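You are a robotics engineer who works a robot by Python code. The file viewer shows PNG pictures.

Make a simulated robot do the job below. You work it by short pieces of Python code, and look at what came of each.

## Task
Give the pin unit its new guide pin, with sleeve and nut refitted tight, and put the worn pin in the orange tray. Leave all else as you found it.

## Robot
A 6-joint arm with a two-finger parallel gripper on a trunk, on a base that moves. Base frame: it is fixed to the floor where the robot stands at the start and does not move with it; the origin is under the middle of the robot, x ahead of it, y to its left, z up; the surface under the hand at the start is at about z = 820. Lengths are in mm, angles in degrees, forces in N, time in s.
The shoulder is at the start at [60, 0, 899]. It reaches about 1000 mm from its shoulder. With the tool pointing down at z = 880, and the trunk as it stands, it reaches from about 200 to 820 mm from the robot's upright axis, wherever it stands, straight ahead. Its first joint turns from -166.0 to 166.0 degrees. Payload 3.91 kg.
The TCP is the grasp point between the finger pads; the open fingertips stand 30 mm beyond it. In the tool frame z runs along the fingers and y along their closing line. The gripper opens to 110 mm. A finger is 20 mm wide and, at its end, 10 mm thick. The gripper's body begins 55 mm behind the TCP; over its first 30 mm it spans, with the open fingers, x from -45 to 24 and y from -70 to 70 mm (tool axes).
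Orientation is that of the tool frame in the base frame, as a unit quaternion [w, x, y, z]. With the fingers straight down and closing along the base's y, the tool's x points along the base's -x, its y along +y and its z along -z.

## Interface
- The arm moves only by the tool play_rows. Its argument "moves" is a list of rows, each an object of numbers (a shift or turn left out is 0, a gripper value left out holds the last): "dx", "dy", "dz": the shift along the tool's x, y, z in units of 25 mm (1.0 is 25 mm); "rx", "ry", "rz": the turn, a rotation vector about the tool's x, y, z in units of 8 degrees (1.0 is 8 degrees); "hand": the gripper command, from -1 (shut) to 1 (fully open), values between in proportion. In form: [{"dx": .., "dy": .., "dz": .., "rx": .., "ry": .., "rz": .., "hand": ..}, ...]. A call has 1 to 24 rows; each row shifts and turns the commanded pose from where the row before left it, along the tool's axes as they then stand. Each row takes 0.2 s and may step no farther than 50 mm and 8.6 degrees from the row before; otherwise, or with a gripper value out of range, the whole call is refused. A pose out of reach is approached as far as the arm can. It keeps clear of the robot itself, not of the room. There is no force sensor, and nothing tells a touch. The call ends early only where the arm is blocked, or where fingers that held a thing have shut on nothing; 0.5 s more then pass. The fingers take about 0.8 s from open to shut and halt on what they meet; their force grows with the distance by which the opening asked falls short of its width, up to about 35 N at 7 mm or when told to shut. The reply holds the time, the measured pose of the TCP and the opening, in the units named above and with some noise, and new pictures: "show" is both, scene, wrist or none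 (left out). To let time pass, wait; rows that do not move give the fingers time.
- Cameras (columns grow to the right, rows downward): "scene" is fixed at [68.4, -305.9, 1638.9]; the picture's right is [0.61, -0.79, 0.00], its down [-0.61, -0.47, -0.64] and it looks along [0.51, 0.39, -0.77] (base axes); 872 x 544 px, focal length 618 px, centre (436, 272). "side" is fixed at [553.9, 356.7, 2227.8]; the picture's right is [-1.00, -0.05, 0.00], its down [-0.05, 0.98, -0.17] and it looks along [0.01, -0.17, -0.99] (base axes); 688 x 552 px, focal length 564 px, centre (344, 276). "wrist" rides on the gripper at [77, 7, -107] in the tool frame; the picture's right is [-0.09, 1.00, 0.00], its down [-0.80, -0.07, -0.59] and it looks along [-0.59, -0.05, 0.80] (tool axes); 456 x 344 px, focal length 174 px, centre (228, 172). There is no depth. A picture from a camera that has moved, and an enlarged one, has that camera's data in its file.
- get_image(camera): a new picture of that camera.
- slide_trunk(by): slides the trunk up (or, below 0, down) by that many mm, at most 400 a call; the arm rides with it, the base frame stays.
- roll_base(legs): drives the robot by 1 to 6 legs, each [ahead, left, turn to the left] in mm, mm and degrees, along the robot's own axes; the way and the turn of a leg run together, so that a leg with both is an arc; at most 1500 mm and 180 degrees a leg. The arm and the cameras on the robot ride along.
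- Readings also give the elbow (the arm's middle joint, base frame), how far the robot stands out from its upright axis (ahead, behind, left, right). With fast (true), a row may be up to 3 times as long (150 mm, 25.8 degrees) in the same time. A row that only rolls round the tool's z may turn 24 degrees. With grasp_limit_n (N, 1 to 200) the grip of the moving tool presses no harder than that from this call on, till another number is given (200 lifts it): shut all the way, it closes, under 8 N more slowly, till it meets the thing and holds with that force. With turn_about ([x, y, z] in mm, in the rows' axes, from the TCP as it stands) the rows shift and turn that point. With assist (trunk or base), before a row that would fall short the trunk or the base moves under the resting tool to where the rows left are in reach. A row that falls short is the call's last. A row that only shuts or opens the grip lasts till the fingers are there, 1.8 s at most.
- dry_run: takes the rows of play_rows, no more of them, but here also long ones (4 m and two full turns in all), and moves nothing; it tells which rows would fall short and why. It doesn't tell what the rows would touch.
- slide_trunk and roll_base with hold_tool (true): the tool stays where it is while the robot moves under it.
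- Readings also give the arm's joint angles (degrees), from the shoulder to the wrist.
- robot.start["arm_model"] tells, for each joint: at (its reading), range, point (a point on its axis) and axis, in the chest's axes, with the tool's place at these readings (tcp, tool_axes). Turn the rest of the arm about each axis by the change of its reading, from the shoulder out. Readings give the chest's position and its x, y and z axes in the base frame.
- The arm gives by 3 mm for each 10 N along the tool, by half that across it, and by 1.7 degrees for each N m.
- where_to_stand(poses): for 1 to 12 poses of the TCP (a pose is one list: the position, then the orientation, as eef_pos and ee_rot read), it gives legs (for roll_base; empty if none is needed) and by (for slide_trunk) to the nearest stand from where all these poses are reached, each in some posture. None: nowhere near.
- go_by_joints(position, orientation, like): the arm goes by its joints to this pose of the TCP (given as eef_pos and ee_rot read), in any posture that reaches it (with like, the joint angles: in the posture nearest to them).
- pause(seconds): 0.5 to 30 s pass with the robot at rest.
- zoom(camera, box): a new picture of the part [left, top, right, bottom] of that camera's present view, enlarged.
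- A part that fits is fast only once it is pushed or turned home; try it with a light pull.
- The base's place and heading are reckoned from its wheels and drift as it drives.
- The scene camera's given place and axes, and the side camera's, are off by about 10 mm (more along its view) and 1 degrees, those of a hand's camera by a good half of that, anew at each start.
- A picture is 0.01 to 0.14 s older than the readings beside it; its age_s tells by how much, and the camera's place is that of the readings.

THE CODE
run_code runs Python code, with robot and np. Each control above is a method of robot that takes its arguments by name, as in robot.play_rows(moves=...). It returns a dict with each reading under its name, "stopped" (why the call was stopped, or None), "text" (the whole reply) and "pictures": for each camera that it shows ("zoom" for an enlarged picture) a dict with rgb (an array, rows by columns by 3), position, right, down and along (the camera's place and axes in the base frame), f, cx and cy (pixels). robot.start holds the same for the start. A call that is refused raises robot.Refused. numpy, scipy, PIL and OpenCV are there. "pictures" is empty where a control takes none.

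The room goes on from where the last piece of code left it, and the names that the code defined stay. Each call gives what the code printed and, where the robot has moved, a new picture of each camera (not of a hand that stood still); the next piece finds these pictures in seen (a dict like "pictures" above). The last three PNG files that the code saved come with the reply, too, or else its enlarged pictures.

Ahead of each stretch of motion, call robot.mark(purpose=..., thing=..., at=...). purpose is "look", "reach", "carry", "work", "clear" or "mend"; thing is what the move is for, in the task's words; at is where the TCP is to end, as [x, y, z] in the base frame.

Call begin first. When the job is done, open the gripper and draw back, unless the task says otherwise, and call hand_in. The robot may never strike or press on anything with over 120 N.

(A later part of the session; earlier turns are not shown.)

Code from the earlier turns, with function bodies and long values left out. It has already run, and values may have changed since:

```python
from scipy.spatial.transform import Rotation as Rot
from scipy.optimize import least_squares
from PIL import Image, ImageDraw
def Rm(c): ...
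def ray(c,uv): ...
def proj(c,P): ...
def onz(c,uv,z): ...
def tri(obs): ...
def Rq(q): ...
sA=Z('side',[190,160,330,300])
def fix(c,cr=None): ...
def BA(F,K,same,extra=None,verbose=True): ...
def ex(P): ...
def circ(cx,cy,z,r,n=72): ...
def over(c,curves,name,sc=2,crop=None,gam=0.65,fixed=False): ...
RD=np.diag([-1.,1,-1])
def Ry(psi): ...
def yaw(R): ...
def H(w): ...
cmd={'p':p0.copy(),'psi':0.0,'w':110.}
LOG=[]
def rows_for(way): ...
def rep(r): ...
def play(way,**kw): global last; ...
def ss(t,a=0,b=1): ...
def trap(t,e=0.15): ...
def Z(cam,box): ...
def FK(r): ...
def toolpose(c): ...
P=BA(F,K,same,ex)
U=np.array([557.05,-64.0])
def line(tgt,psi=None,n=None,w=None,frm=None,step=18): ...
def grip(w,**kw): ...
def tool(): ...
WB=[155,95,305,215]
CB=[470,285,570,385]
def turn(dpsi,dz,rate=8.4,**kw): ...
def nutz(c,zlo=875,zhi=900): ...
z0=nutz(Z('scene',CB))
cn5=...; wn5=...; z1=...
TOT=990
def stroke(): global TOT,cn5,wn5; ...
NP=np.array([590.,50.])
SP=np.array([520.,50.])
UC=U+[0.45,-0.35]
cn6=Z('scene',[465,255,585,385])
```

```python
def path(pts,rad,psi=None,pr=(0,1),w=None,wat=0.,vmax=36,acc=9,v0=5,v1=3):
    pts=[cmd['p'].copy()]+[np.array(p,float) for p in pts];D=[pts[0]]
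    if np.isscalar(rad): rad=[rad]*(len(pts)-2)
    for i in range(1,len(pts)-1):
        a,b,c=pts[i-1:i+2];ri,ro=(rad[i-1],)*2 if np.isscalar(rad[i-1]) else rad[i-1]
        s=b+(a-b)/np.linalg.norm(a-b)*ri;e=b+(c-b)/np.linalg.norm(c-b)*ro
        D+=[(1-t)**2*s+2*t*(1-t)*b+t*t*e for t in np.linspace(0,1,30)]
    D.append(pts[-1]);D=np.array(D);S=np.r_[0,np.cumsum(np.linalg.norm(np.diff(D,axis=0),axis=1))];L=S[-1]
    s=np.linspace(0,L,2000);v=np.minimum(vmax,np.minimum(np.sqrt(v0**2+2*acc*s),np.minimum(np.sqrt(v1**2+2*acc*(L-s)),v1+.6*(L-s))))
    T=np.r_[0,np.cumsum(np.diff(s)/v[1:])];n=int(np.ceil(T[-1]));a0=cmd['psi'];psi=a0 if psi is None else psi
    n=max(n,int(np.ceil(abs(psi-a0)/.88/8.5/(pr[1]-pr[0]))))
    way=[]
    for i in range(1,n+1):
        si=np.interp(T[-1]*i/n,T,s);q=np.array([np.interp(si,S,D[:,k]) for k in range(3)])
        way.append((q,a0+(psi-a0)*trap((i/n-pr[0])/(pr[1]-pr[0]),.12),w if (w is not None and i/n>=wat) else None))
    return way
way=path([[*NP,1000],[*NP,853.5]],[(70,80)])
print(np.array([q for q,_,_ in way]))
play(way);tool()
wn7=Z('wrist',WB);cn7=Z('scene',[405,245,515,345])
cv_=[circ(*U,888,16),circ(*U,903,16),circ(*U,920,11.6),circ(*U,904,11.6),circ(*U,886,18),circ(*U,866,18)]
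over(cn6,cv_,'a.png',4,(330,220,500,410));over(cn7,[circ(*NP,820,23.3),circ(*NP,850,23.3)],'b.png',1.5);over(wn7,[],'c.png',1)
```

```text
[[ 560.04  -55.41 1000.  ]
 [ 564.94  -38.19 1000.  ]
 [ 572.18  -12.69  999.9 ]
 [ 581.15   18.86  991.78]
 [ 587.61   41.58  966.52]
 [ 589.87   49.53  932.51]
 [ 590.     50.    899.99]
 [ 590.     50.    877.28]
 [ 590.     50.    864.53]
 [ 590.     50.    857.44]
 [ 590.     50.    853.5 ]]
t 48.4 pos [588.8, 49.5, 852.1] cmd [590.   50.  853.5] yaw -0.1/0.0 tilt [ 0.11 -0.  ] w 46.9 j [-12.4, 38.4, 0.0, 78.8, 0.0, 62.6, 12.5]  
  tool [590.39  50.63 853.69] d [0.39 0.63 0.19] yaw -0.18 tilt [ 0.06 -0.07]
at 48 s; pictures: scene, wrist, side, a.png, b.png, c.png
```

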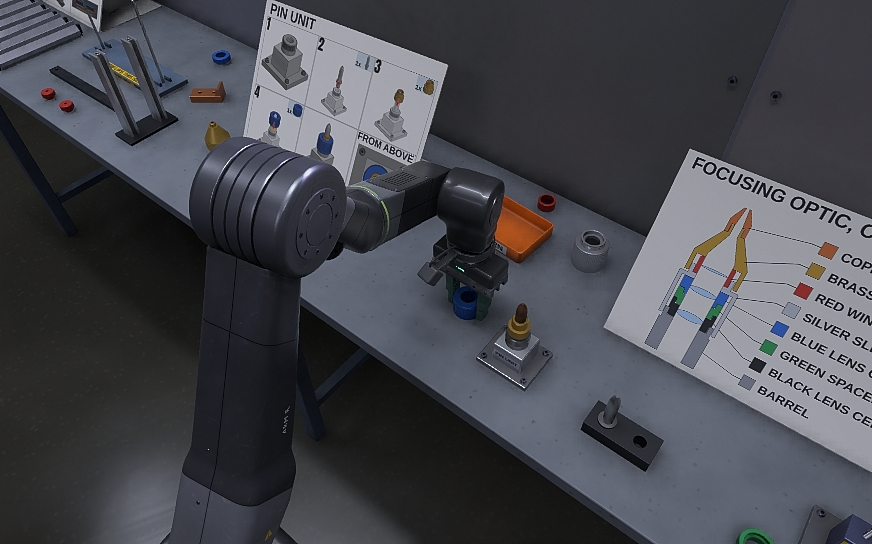

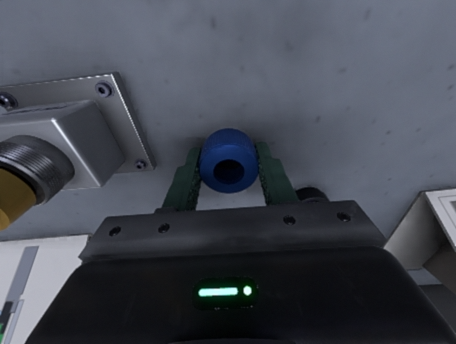

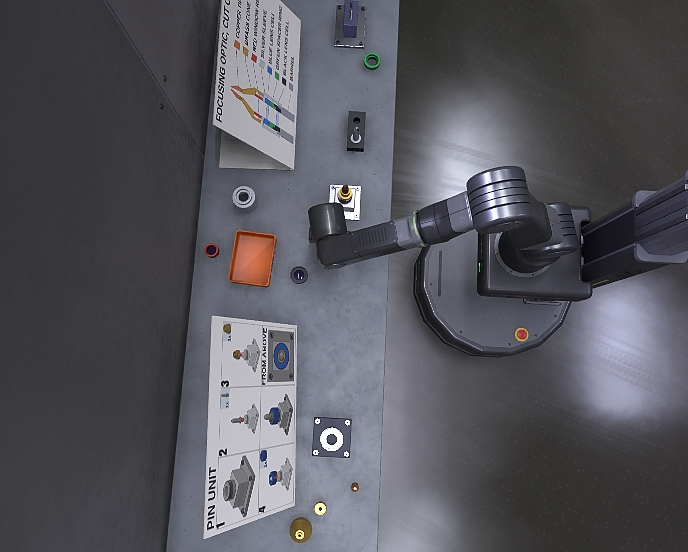

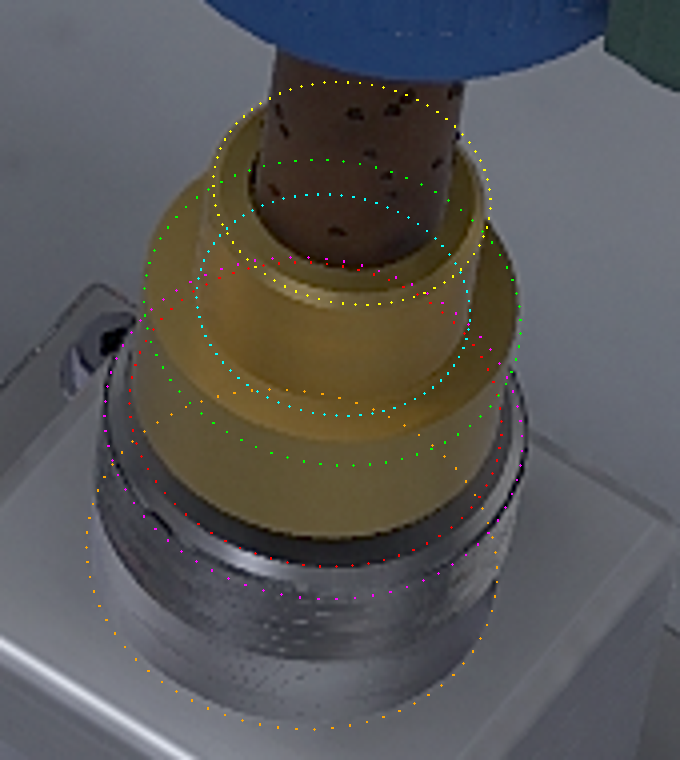

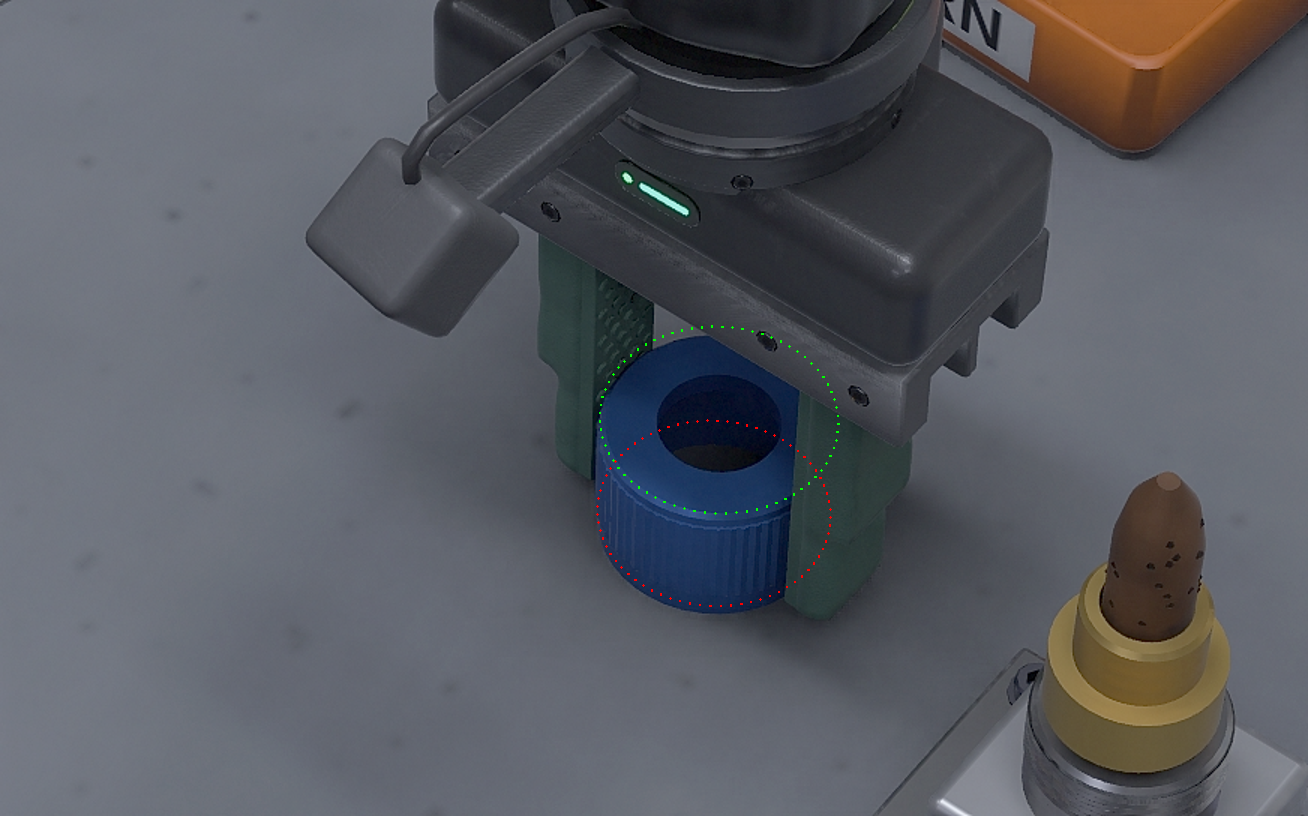

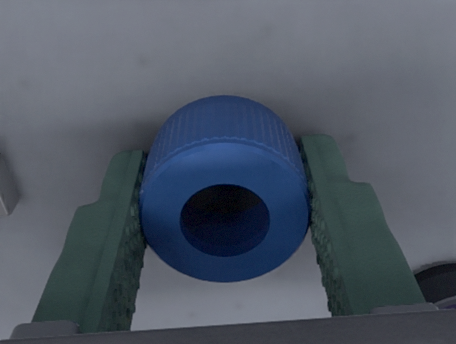

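```python
wu=Z('wrist',[0,65,170,235]);cu=Z('scene',CB)
cv_=[circ(*U,892,15.7),circ(*U,906,15.7),circ(*U,920,11.6),circ(*U,888,13),circ(*U,887,17.5),circ(*U,866,17.5)]
over(wu,cv_,'a.png',2.4);over(cu,cv_,'b.png',3,(330,90,560,370))
for c_,r_ in LOG[-6:]: print(FK(r_)[0]-c_['p'])
robot.mark(purpose='clear',thing='nut',at=[*NP,895])
grip(66)
cn8=Z('scene',[405,245,515,345]);over(cn8,[circ(*NP,820,23.3),circ(*NP,850,23.3)],'c.png',1.5)
```

```text
[-2.85 -1.48  0.47]
[-2.2  -1.03  0.18]
[-1.82 -2.45 -0.31]
[-0.8  -2.11  0.61]
[-0.86 -1.83  0.61]
[-0.97 -1.31 -0.25]
t 49.2 pos [588.8, 49.1, 852.4] cmd [590.   50.  853.5] yaw -0.1/0.0 tilt [ 0.11 -0.  ] w 66.1 j [-12.4, 38.4, 0.0, 78.7, 0.0, 62.7, 12.5]
at 49 s; pictures: scene, wrist, side, a.png, b.png, c.png
```

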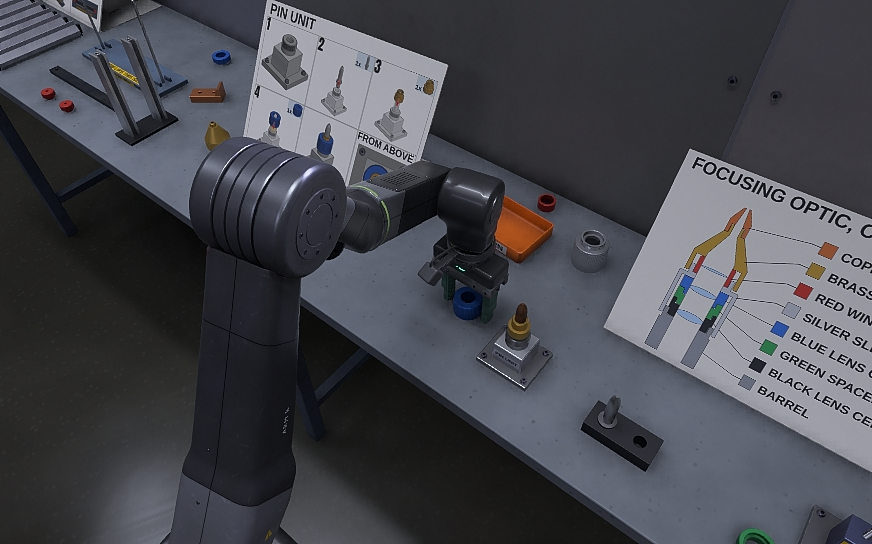

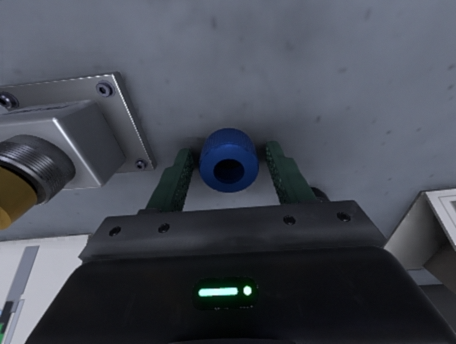

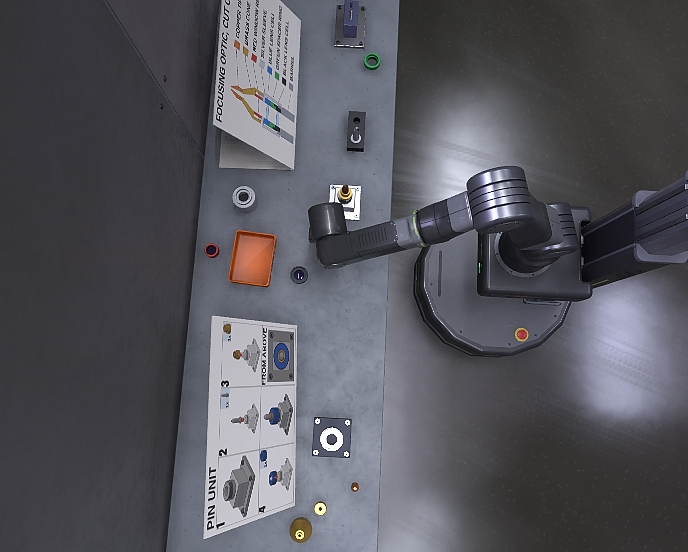

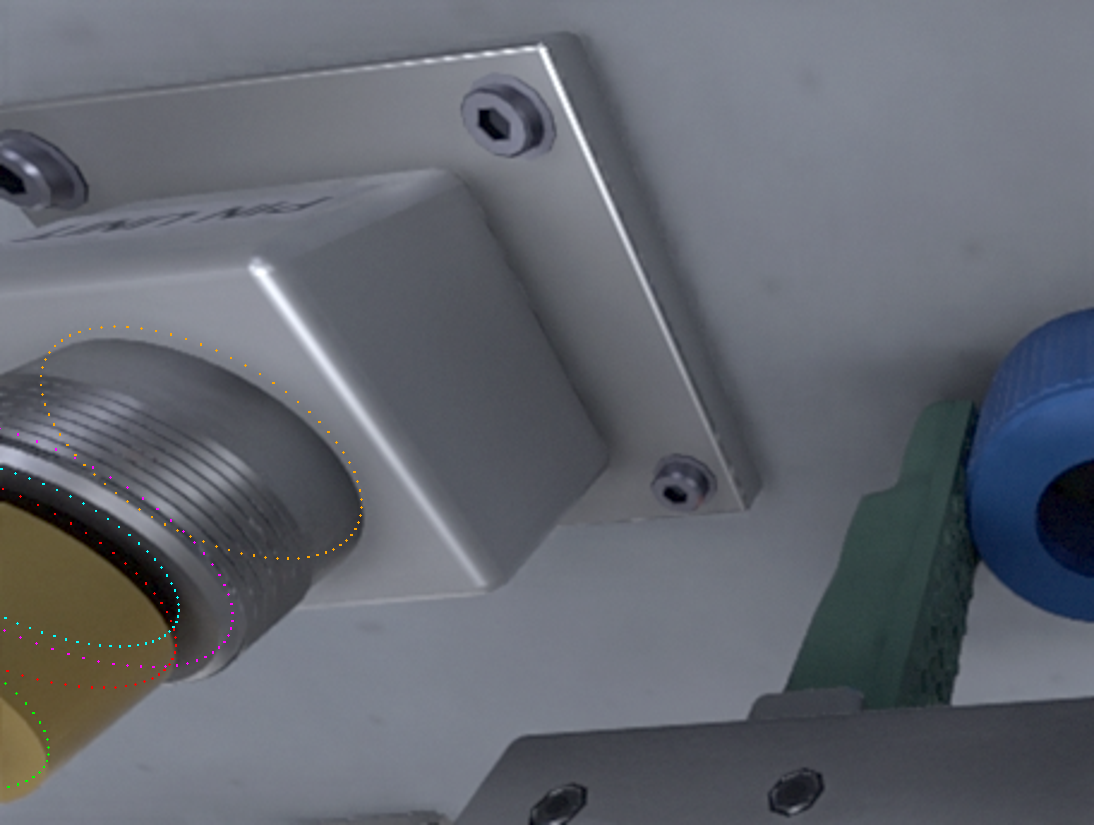

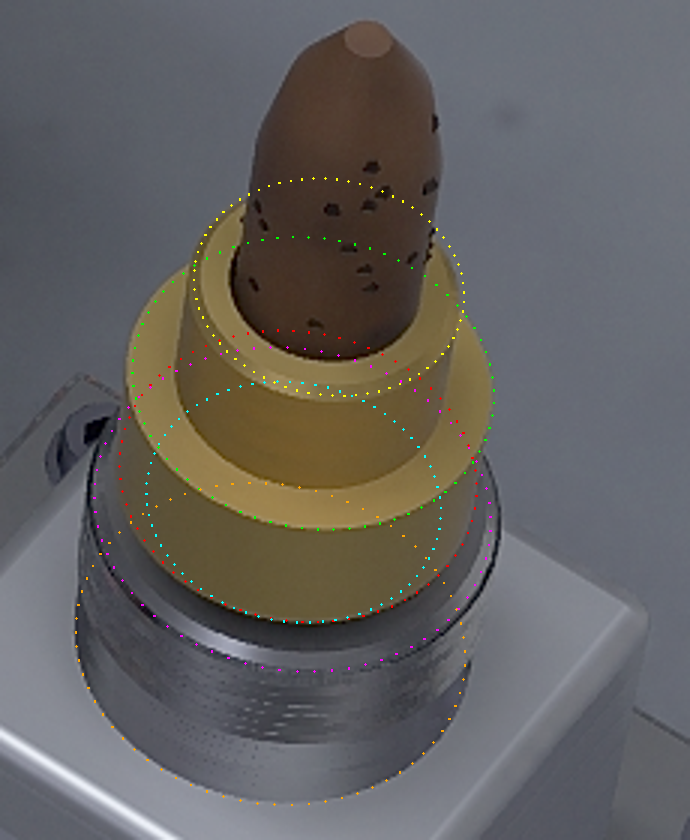

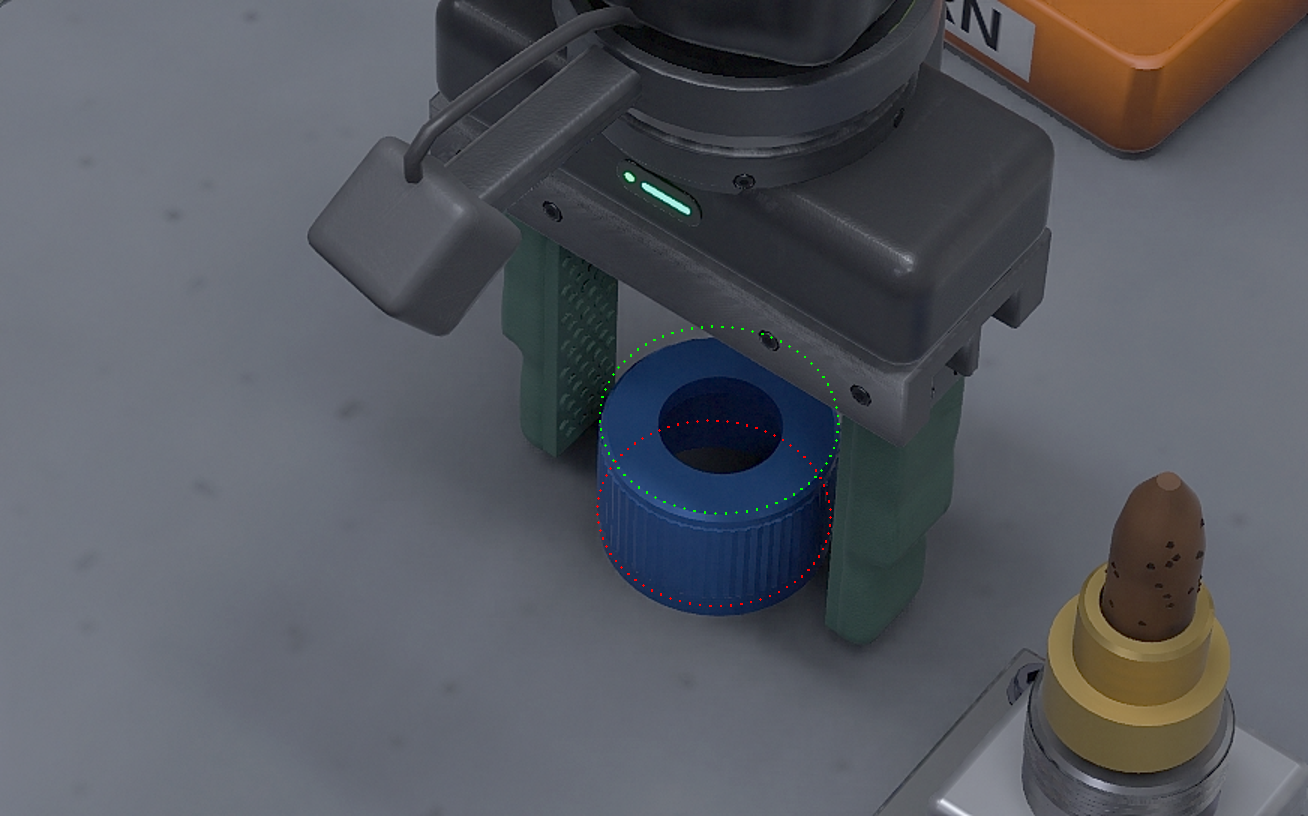

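```python
robot.mark(purpose='reach',thing='sleeve',at=[*UC,938])
way=path([[*NP,997],[*UC,997],[*UC,938]],[(90,58),(22,30)],w=46,wat=.4)
play(way);tool()
ws0=Z('wrist',WB);cs0=Z('scene',CB)
```

```text
t 52.2 pos [555.8, -66.1, 936.3] cmd [557.5  -64.35 938.  ] yaw -0.1/0.0 tilt [ 0.11 -0.  ] w 45.9 j [0.0, 29.1, 0.0, 78.5, 0.0, 72.2, 0.1]  
  tool [555.67 -63.48 937.12] d [-1.83  0.87 -0.88] yaw -0.05 tilt [0.1  0.05]
at 52 s; pictures: scene, wrist, side, 096_zoom.png, 097_zoom.png
```

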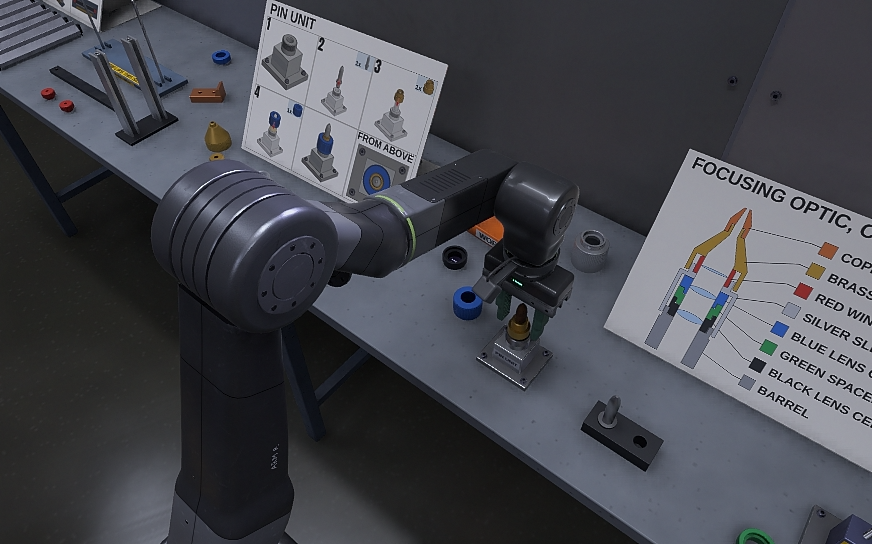

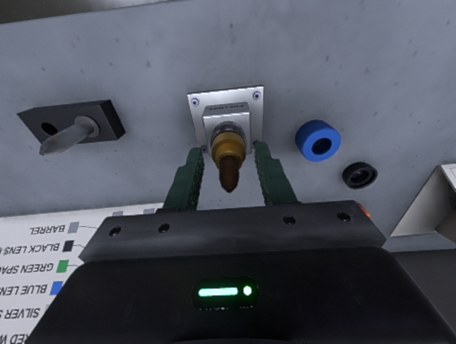

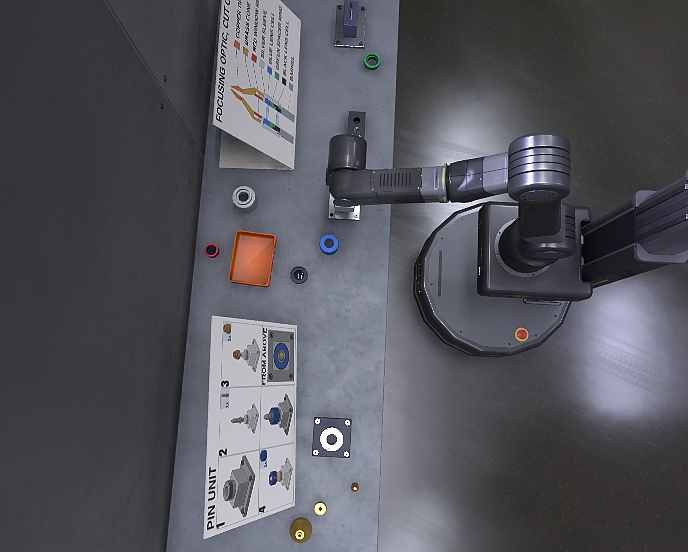

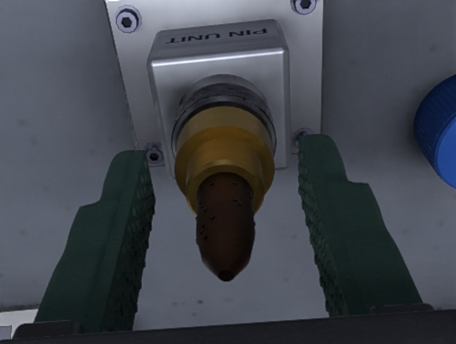

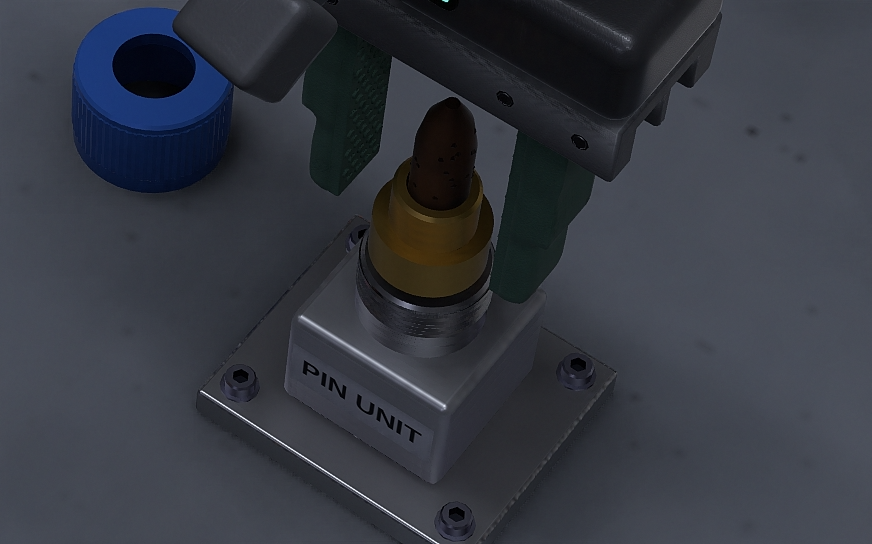

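```python
def pnp_t(c,obs):
    cc=fix(c)
    def r(x):
        d=dict(cc);d['position']=cc['position']+x
        return np.concatenate([proj(d,Q)-uv for Q,uv in obs])
    s=least_squares(r,np.zeros(3));return toolpose(c)[0]+s.x,s.fun
tp,e=pnp_t(ws0,[(P['B'],(127,20)),(P['A'],(305,4)),(P['C'],(154,156)),(P['tip'],(226,276))]);print(tp,e)
for z in (936,937,938): print(z,proj(fix(cs0),np.array([*U,z])+RD@[9.6,23,30]))
if tp[2]>936.8:
    r=grip(0,grasp_limit_n=20)
    ws1=Z('wrist',WB)
    if 20<r['grip_width']<25:
        robot.mark(purpose='carry',thing='sleeve',at=[*SP,864])
        play([(np.array([*UC,z]),0.,None) for z in (940,945,954,968,984,999,1009,1012)])
        ws2=Z('wrist',WB);cs2=Z('scene',[465,255,585,385])
```

```text
[555.98 -63.81 936.67] [ 0.54  1.41  1.23 -1.07  0.43 -0.36 -1.28 -0.01]
936 [341.   196.38]
937 [341.29 194.13]
938 [341.58 191.87]
at 52 s; pictures: none, as the robot has not moved
```

```python
UC=np.array([558.1,-64.4])
q=np.array([*UC,940.])
r=play([(q,0.,None),(q,0.,0)],grasp_limit_n=20)
ws1=Z('wrist',WB)
if 20<r['grip_width']<25:
    robot.mark(purpose='carry',thing='sleeve',at=[*SP,866])
    play([(np.array([*UC,z]),0.,None) for z in (942,947,956,970,986,1001,1010,1013)])
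    ws2=Z('wrist',WB);cs2=Z('scene',[465,255,585,385])
```

```text
t 54.3 pos [555.8, -64.2, 939.1] cmd [558.1 -64.4 940. ] yaw -0.1/0.0 tilt [-0.23  0.  ] w 23.1 j [0.0, 29.2, 0.0, 78.0, 0.0, 73.0, 0.1]  
t 56.2 pos [555.0, -66.1, 1012.2] cmd [ 558.1  -64.4 1013. ] yaw -0.1/0.0 tilt [-0.23  0.  ] w 23.1 j [0.0, 26.0, 0.0, 70.3, 0.0, 83.9, 0.1]
at 56 s; pictures: scene, wrist, side, 100_zoom.png, 102_zoom.png, 103_zoom.png
```

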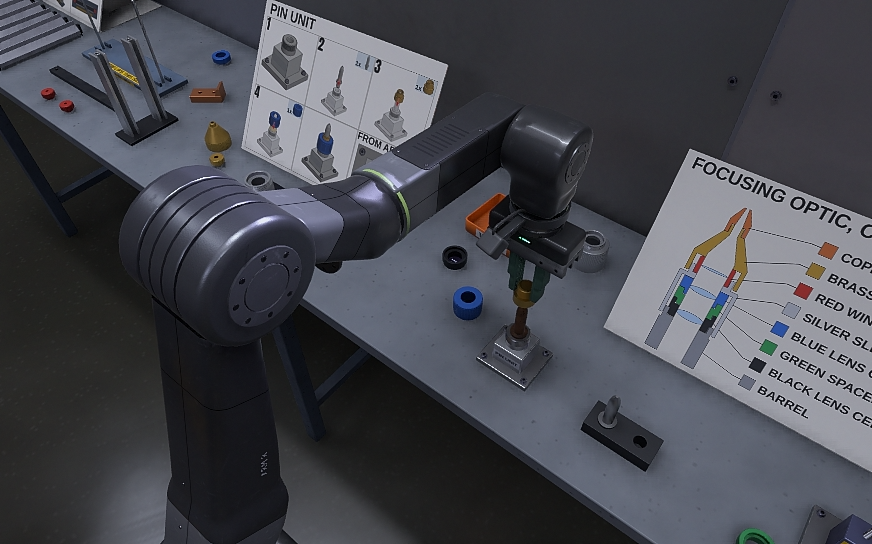

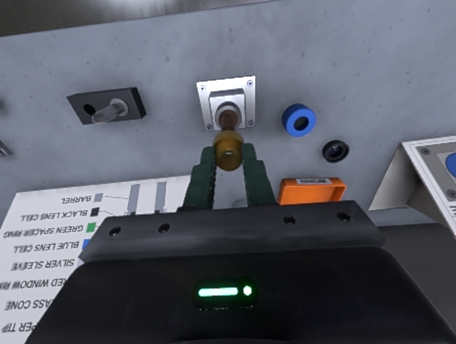

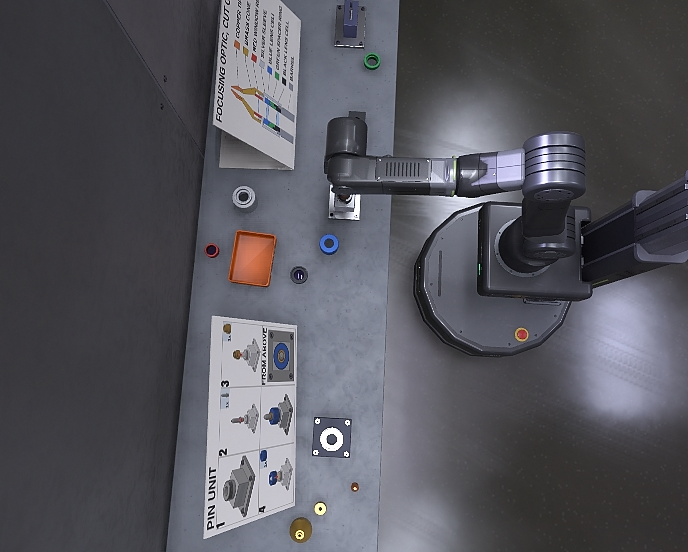

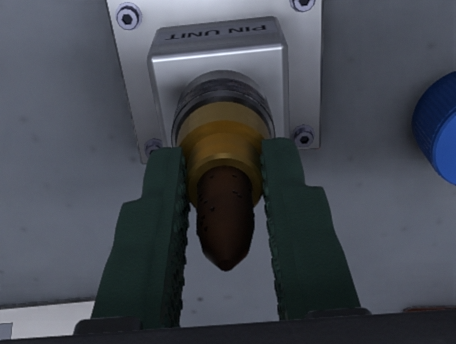

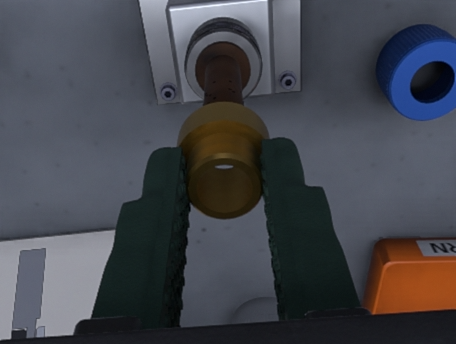

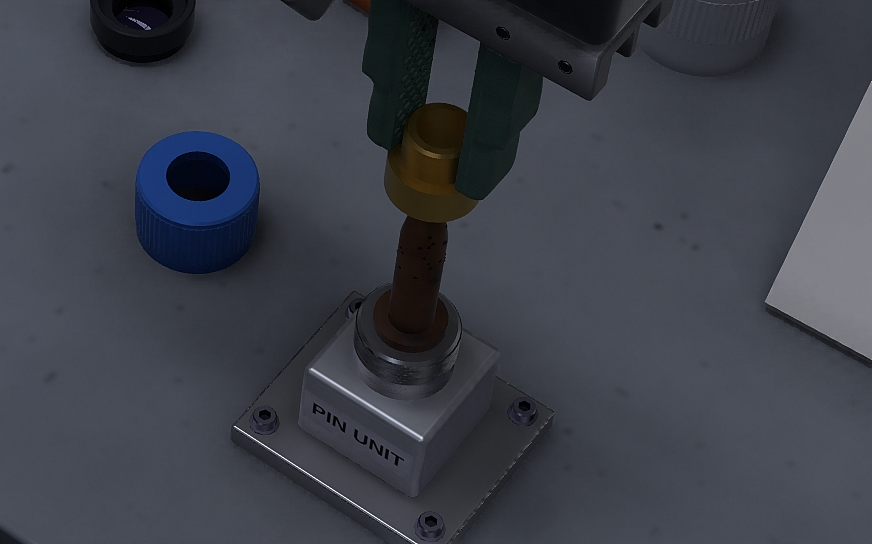

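```python
play(path([[*SP,1013],[*SP,866.2]],[(70,80)]));tool()
SB=[385,275,495,365]
ws3=Z('wrist',WB);cs3=Z('scene',SB)
robot.mark(purpose='clear',thing='sleeve',at=[*SP,900])
grip(44)
ws4=Z('wrist',WB);cs4=Z('scene',SB)
ct=Z('scene',[470,180,570,275])
Image.fromarray(np.hstack([ws3['rgb'],ws4['rgb']])).save('a.png')
Image.fromarray(np.hstack([cs3['rgb'][:,150:600],cs4['rgb'][:,150:600]])).save('b.png')
TC=np.array([onz(fix(sA),uv,845) for uv in [(251,276),(411,297),(380,503),(218,478)]]);print(TC,TC.mean(0))
over(ct,[np.vstack([np.linspace(TC[i],TC[i-1],30) for i in range(4)]),np.vstack([np.linspace(TC[i],TC[i-1],30) for i in range(4)])-[0,0,26]],'c.png',1.3)
```

```text
t 58.0 pos [518.6, 49.7, 910.0] cmd [520.   50.  866.2] yaw -0.2/0.0 tilt [-0.23 -0.11] w 0.1 j [-14.2, 26.5, 0.0, 87.3, -0.1, 66.3, 14.4] STOP stopped in row 8: the held thing left the tool; the commanded pose is now the measured one
time_s: 58.0
eef_pos: [518.6, 49.7, 910.0]
ee_rot: [-0.002, 0.002, 1.0, -0.001]
grip_width: 0.1
joint angles: [-14.2, 26.5, 0.0, 87.3, -0.1, 66.3, 14.4]
elbow: [202.2, 37.4, 1307.9]
joints allow a turn about the tool's z of: [150.0, -180.0]
trunk travel left (down, up): [-314.0, 226.0]
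robot x, y, heading: [0.1, 2.2, 0.1]
stands out: [564.0, 280.0, 280.0, 280.0]
chest position: [1.9, -0.6, 899.5]
chest axes: [[1.0, 0.0, -0.0011], [0.0, 1.0, -0.0003], [0.0011, 0.0003, 1.0]]
stopped in row 8: the held thing left the tool; the commanded pose is now the measured one
Traceback (most recent call last):
  File "code25", line 2, in <module>
    play(path([[*SP,1013],[*SP,866.2]],[(70,80)]));tool()
    ~~~~^^^^^^^^^^^^^^^^^^^^^^^^^^^^^^^^^^^^^^^^^^
  File "code8", line 33, in play
    if r['stopped']: print(r['text']);raise RuntimeError('stopped')
                                      ^^^^^^^^^^^^^^^^^^^^^^^^^^^^^
RuntimeError: stopped
at 58 s; pictures: scene, wrist, side
```

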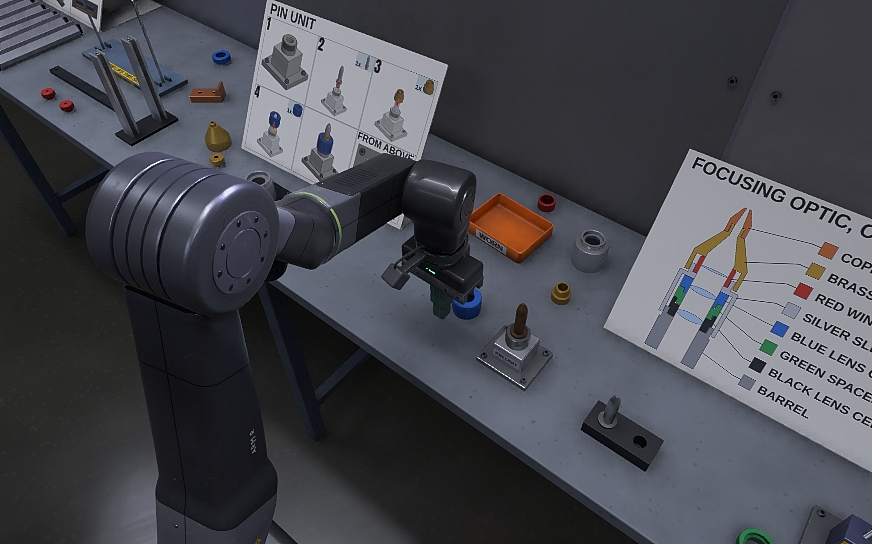

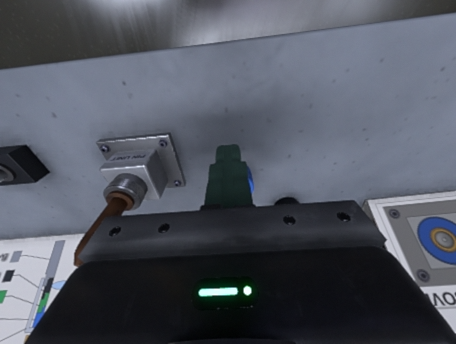

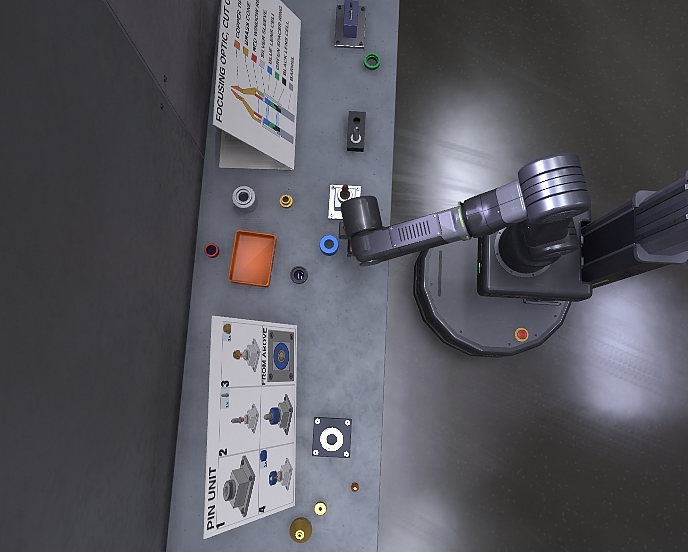

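```python
cS=Z('scene',[510,250,620,330]);sS=Z('side',[260,170,370,260]);cu2=Z('scene',[440,275,570,390])
tool()
```

```text
tool [519.41  50.21 909.51] d [-0.59  0.21 43.31] yaw -0.19 tilt [-0.14 -0.02]
at 58 s; pictures: 107_zoom.png, 108_zoom.png, 109_zoom.png
```

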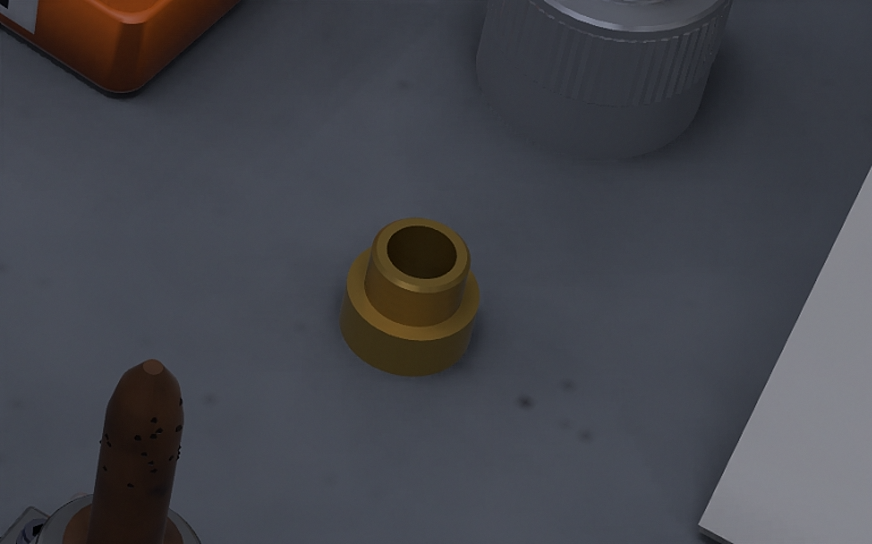

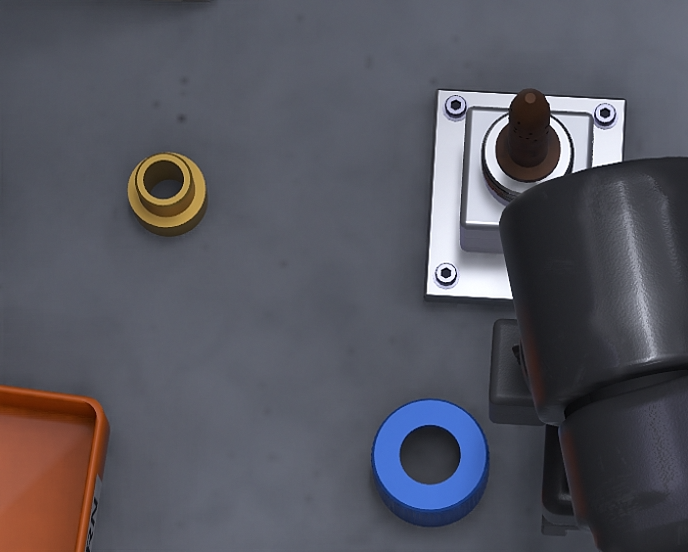

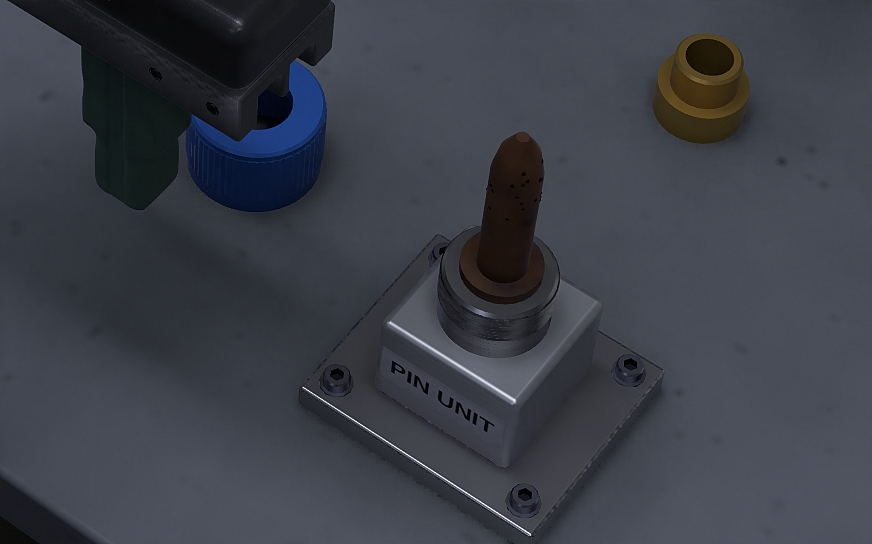

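```python
cs2b=Z('scene',[465,255,585,385]);cAb=Z('scene',[500,170,640,290]);sAb=Z('side',[190,160,330,300])
cv_=[circ(*U,964.5,15.7),circ(*U,978.5,15.7),circ(*U,992.5,11.6),circ(*U,954.5,2),circ(*U,892,13)]
over(cs2,cv_,'a1.png',3,(340,90,520,400));over(cs2b,cv_[3:],'a2.png',3,(340,90,520,400))
def hs(names,out):
    ims=[np.array(Image.open(n)) for n in names];h=min(i.shape[0] for i in ims);Image.fromarray(np.hstack([i[:h] for i in ims])).save(out)
over(ws1,[],'b1.png',4,(160,80,290,240));over(ws2,[],'b2.png',4,(160,80,290,240))
hs(['a1.png','a2.png'],'a.png');hs(['b1.png','b2.png'],'b.png')
Image.fromarray(np.clip(np.abs(sAb['rgb'].astype(int)-sA['rgb'])*3,0,255).astype(np.uint8)).save('c.png')
print(tri([(fix(cS),(421.5,251)),(fix(sS),(164,179))]),onz(fix(cS),(421.5,251),847.6),onz(fix(sS),(164,179),847.6),onz(fix(sS),(430,455),850))
print(np.array([q for q,_,_ in way]).shape)
```

```text
(array([703.68, -57.47, 846.15]), [0.1, 0.1]) [702.41 -57.84 847.6 ] [703.6  -57.14 847.6 ] [589.19  51.4  850.  ]
(13, 3)
at 58 s; pictures: a.png, b.png, c.png
```

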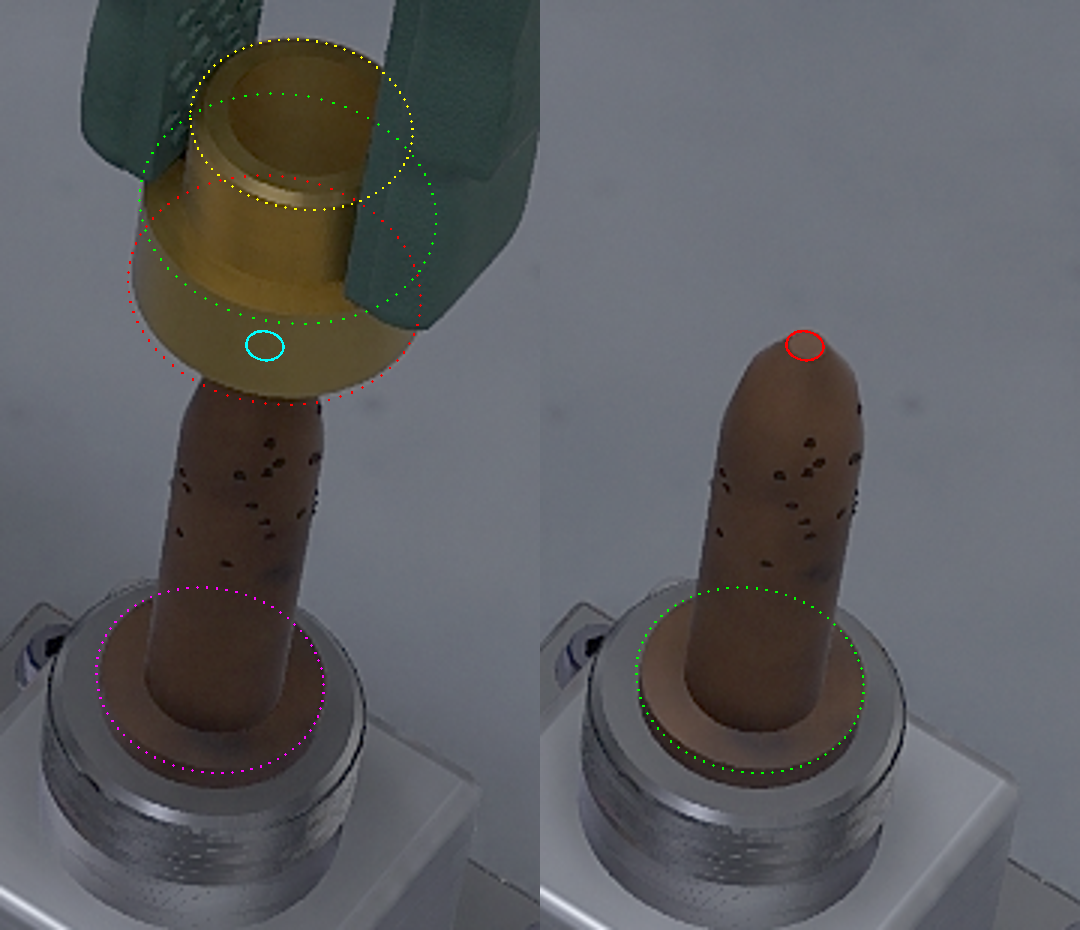

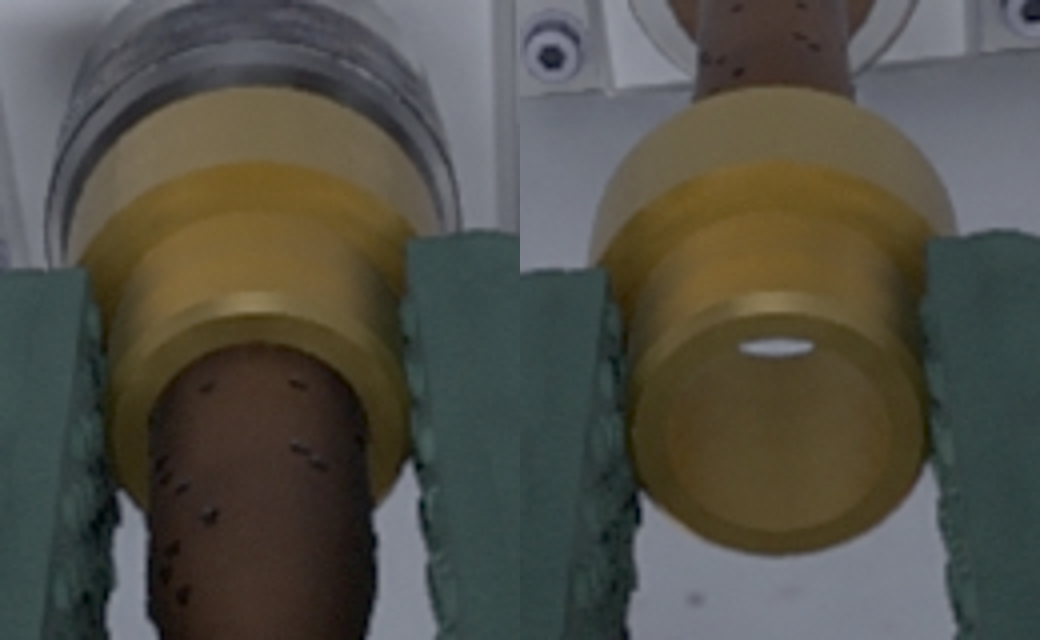

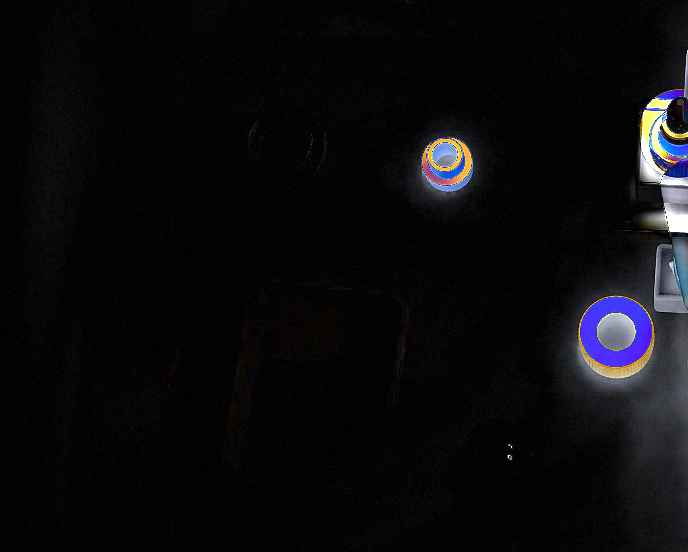

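```python
def RR(a):
    psi,th=(a,0.) if np.isscalar(a) else a
    return Ry(psi)@Rot.from_euler('y',th,degrees=True).as_matrix()
cmd['p']=np.array([520.,50.1,910.2]);cmd['psi']=0.
cmd['R']=Rot.from_matrix([Rq(last['ee_rot']),FK(last)[1],tool()[1]]).mean().as_matrix();print(np.degrees(cmd['R'][:2,2]),yaw(cmd['R']))
def rows_for(way):
    rows=[];p=cmd['p'].copy();R=cmd['R']
    for q,a,w in way:
        R2=RR(a);d=R.T@(np.array(q,float)-p)/25;rv=Rot.from_matrix(R.T@R2).as_rotvec(degrees=True)/8
        r={k:float(v) for k,v in zip(('dx','dy','dz','rx','ry','rz'),np.r_[d,rv]) if abs(v)>1e-7}
        if w is not None: r['hand']=H(w)
        rows.append(r or {'dx':0.0});p=np.array(q,float);R=R2
    return rows
def rep(r):
    R=Rq(r['ee_rot'])
    print('t',r['time_s'],'pos',r['eef_pos'],'cmd',cmd['p'],cmd['psi'],'rot err',Rot.from_matrix(R@cmd['R'].T).as_rotvec(degrees=True),'w',r['grip_width'],'j',r['joint angles'],r['stopped'] or '')
def play(way,**kw):
    global last
    for i in range(0,len(way),24):
        part=way[i:i+24]
        r=robot.play_rows(moves=rows_for(part),**kw)
        cmd['p']=np.array(part[-1][0],float);cmd['psi']=part[-1][1];cmd['R']=RR(part[-1][1])
        last=r;LOG.append((dict(cmd),{k:v for k,v in r.items() if k!='pictures'}));rep(r)
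        if r['stopped']: print(r['text']);raise RuntimeError('stopped')
    return r
def A2(a): return np.array([a,0.]) if np.isscalar(a) else np.array(a,float)
def path(pts,rad,psi=None,pr=(0,1),w=None,wat=0.,vmax=32,acc=7,v0=4,v1=3,frm=None):
    ps,a0=(cmd['p'],cmd['psi']) if frm is None else frm
    pts=[np.array(ps,float)]+[np.array(p,float) for p in pts];D=[pts[0]]
    for i in range(1,len(pts)-1):
        a,b,c=pts[i-1:i+2];ri,ro=rad[i-1]
        s=b+(a-b)/np.linalg.norm(a-b)*ri;e=b+(c-b)/np.linalg.norm(c-b)*ro
        D+=[(1-t)**2*s+2*t*(1-t)*b+t*t*e for t in np.linspace(0,1,30)]
    D.append(pts[-1]);D=np.array(D);S=np.r_[0,np.cumsum(np.linalg.norm(np.diff(D,axis=0),axis=1))];L=S[-1]
    s=np.linspace(0,L,2000);v=np.minimum(vmax,np.minimum(np.sqrt(v0**2+2*acc*s),np.minimum(np.sqrt(v1**2+2*acc*(L-s)),v1+.6*(L-s))))
    T=np.r_[0,np.cumsum(np.diff(s)/v[1:])];n=int(np.ceil(T[-1]));a0=A2(a0);a1=a0 if psi is None else A2(psi)
    n=max(n,int(np.ceil(np.linalg.norm(a1-a0)/.88/8.5/(pr[1]-pr[0]))))
    way=[]
    for i in range(1,n+1):
        si=np.interp(T[-1]*i/n,T,s);q=np.array([np.interp(si,S,D[:,k]) for k in range(3)])
        a=a0+(a1-a0)*trap((i/n-pr[0])/(pr[1]-pr[0]),.12)
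        way.append((q,float(a[0]) if abs(a[1])<1e-9 else a,w if (w is not None and i/n>=wat) else None))
    return way
TH=26.
G=np.array([*UC,917.]);TG=G-18*RR((0,TH))[:,2]
way=path([[520,50,1002],[TG[0],TG[1],1002],TG],[(70,58),(22,35)],psi=(0,TH),pr=(0,.7),w=44)
print(len(way),robot.dry_run(moves=rows_for(way))['text'])
TC=np.array([onz(fix(sA),uv,845) for uv in [(251,276),(411,297),(380,503),(218,478)]]);print(TC,TC.mean(0))
aT=(50,-44.)
GT=np.array([*TC.mean(0)[:2],848]);TT=GT-18*RR(aT)[:,2]
print(robot.dry_run(moves=rows_for([way[-1],(TG+[0,0,40],(0,TH),None),(TT+[0,0,100],aT,None),(TT,aT,None)]))['text'])
ct=Z('scene',[460,180,570,275])
rim=np.vstack([np.linspace(TC[i],TC[i-1],30) for i in range(4)])
over(ct,[rim,rim-[0,0,26.5]],'c.png',1.3)
```

```text
tool [519.41  50.21 909.51] d [-0.59  0.11 -0.69] yaw -0.19 tilt [-0.14 -0.02]
[-0.16 -0.09] -0.19322825025712048
13 every row is in reach
[[819.3   27.63 845.  ]
 [718.56  35.32 845.  ]
 [727.99 166.03 845.  ]
 [828.65 156.13 845.  ]] [773.63  96.28 845.  ]
every row is in reach
at 58 s; pictures: scene, wrist, side, c.png
```

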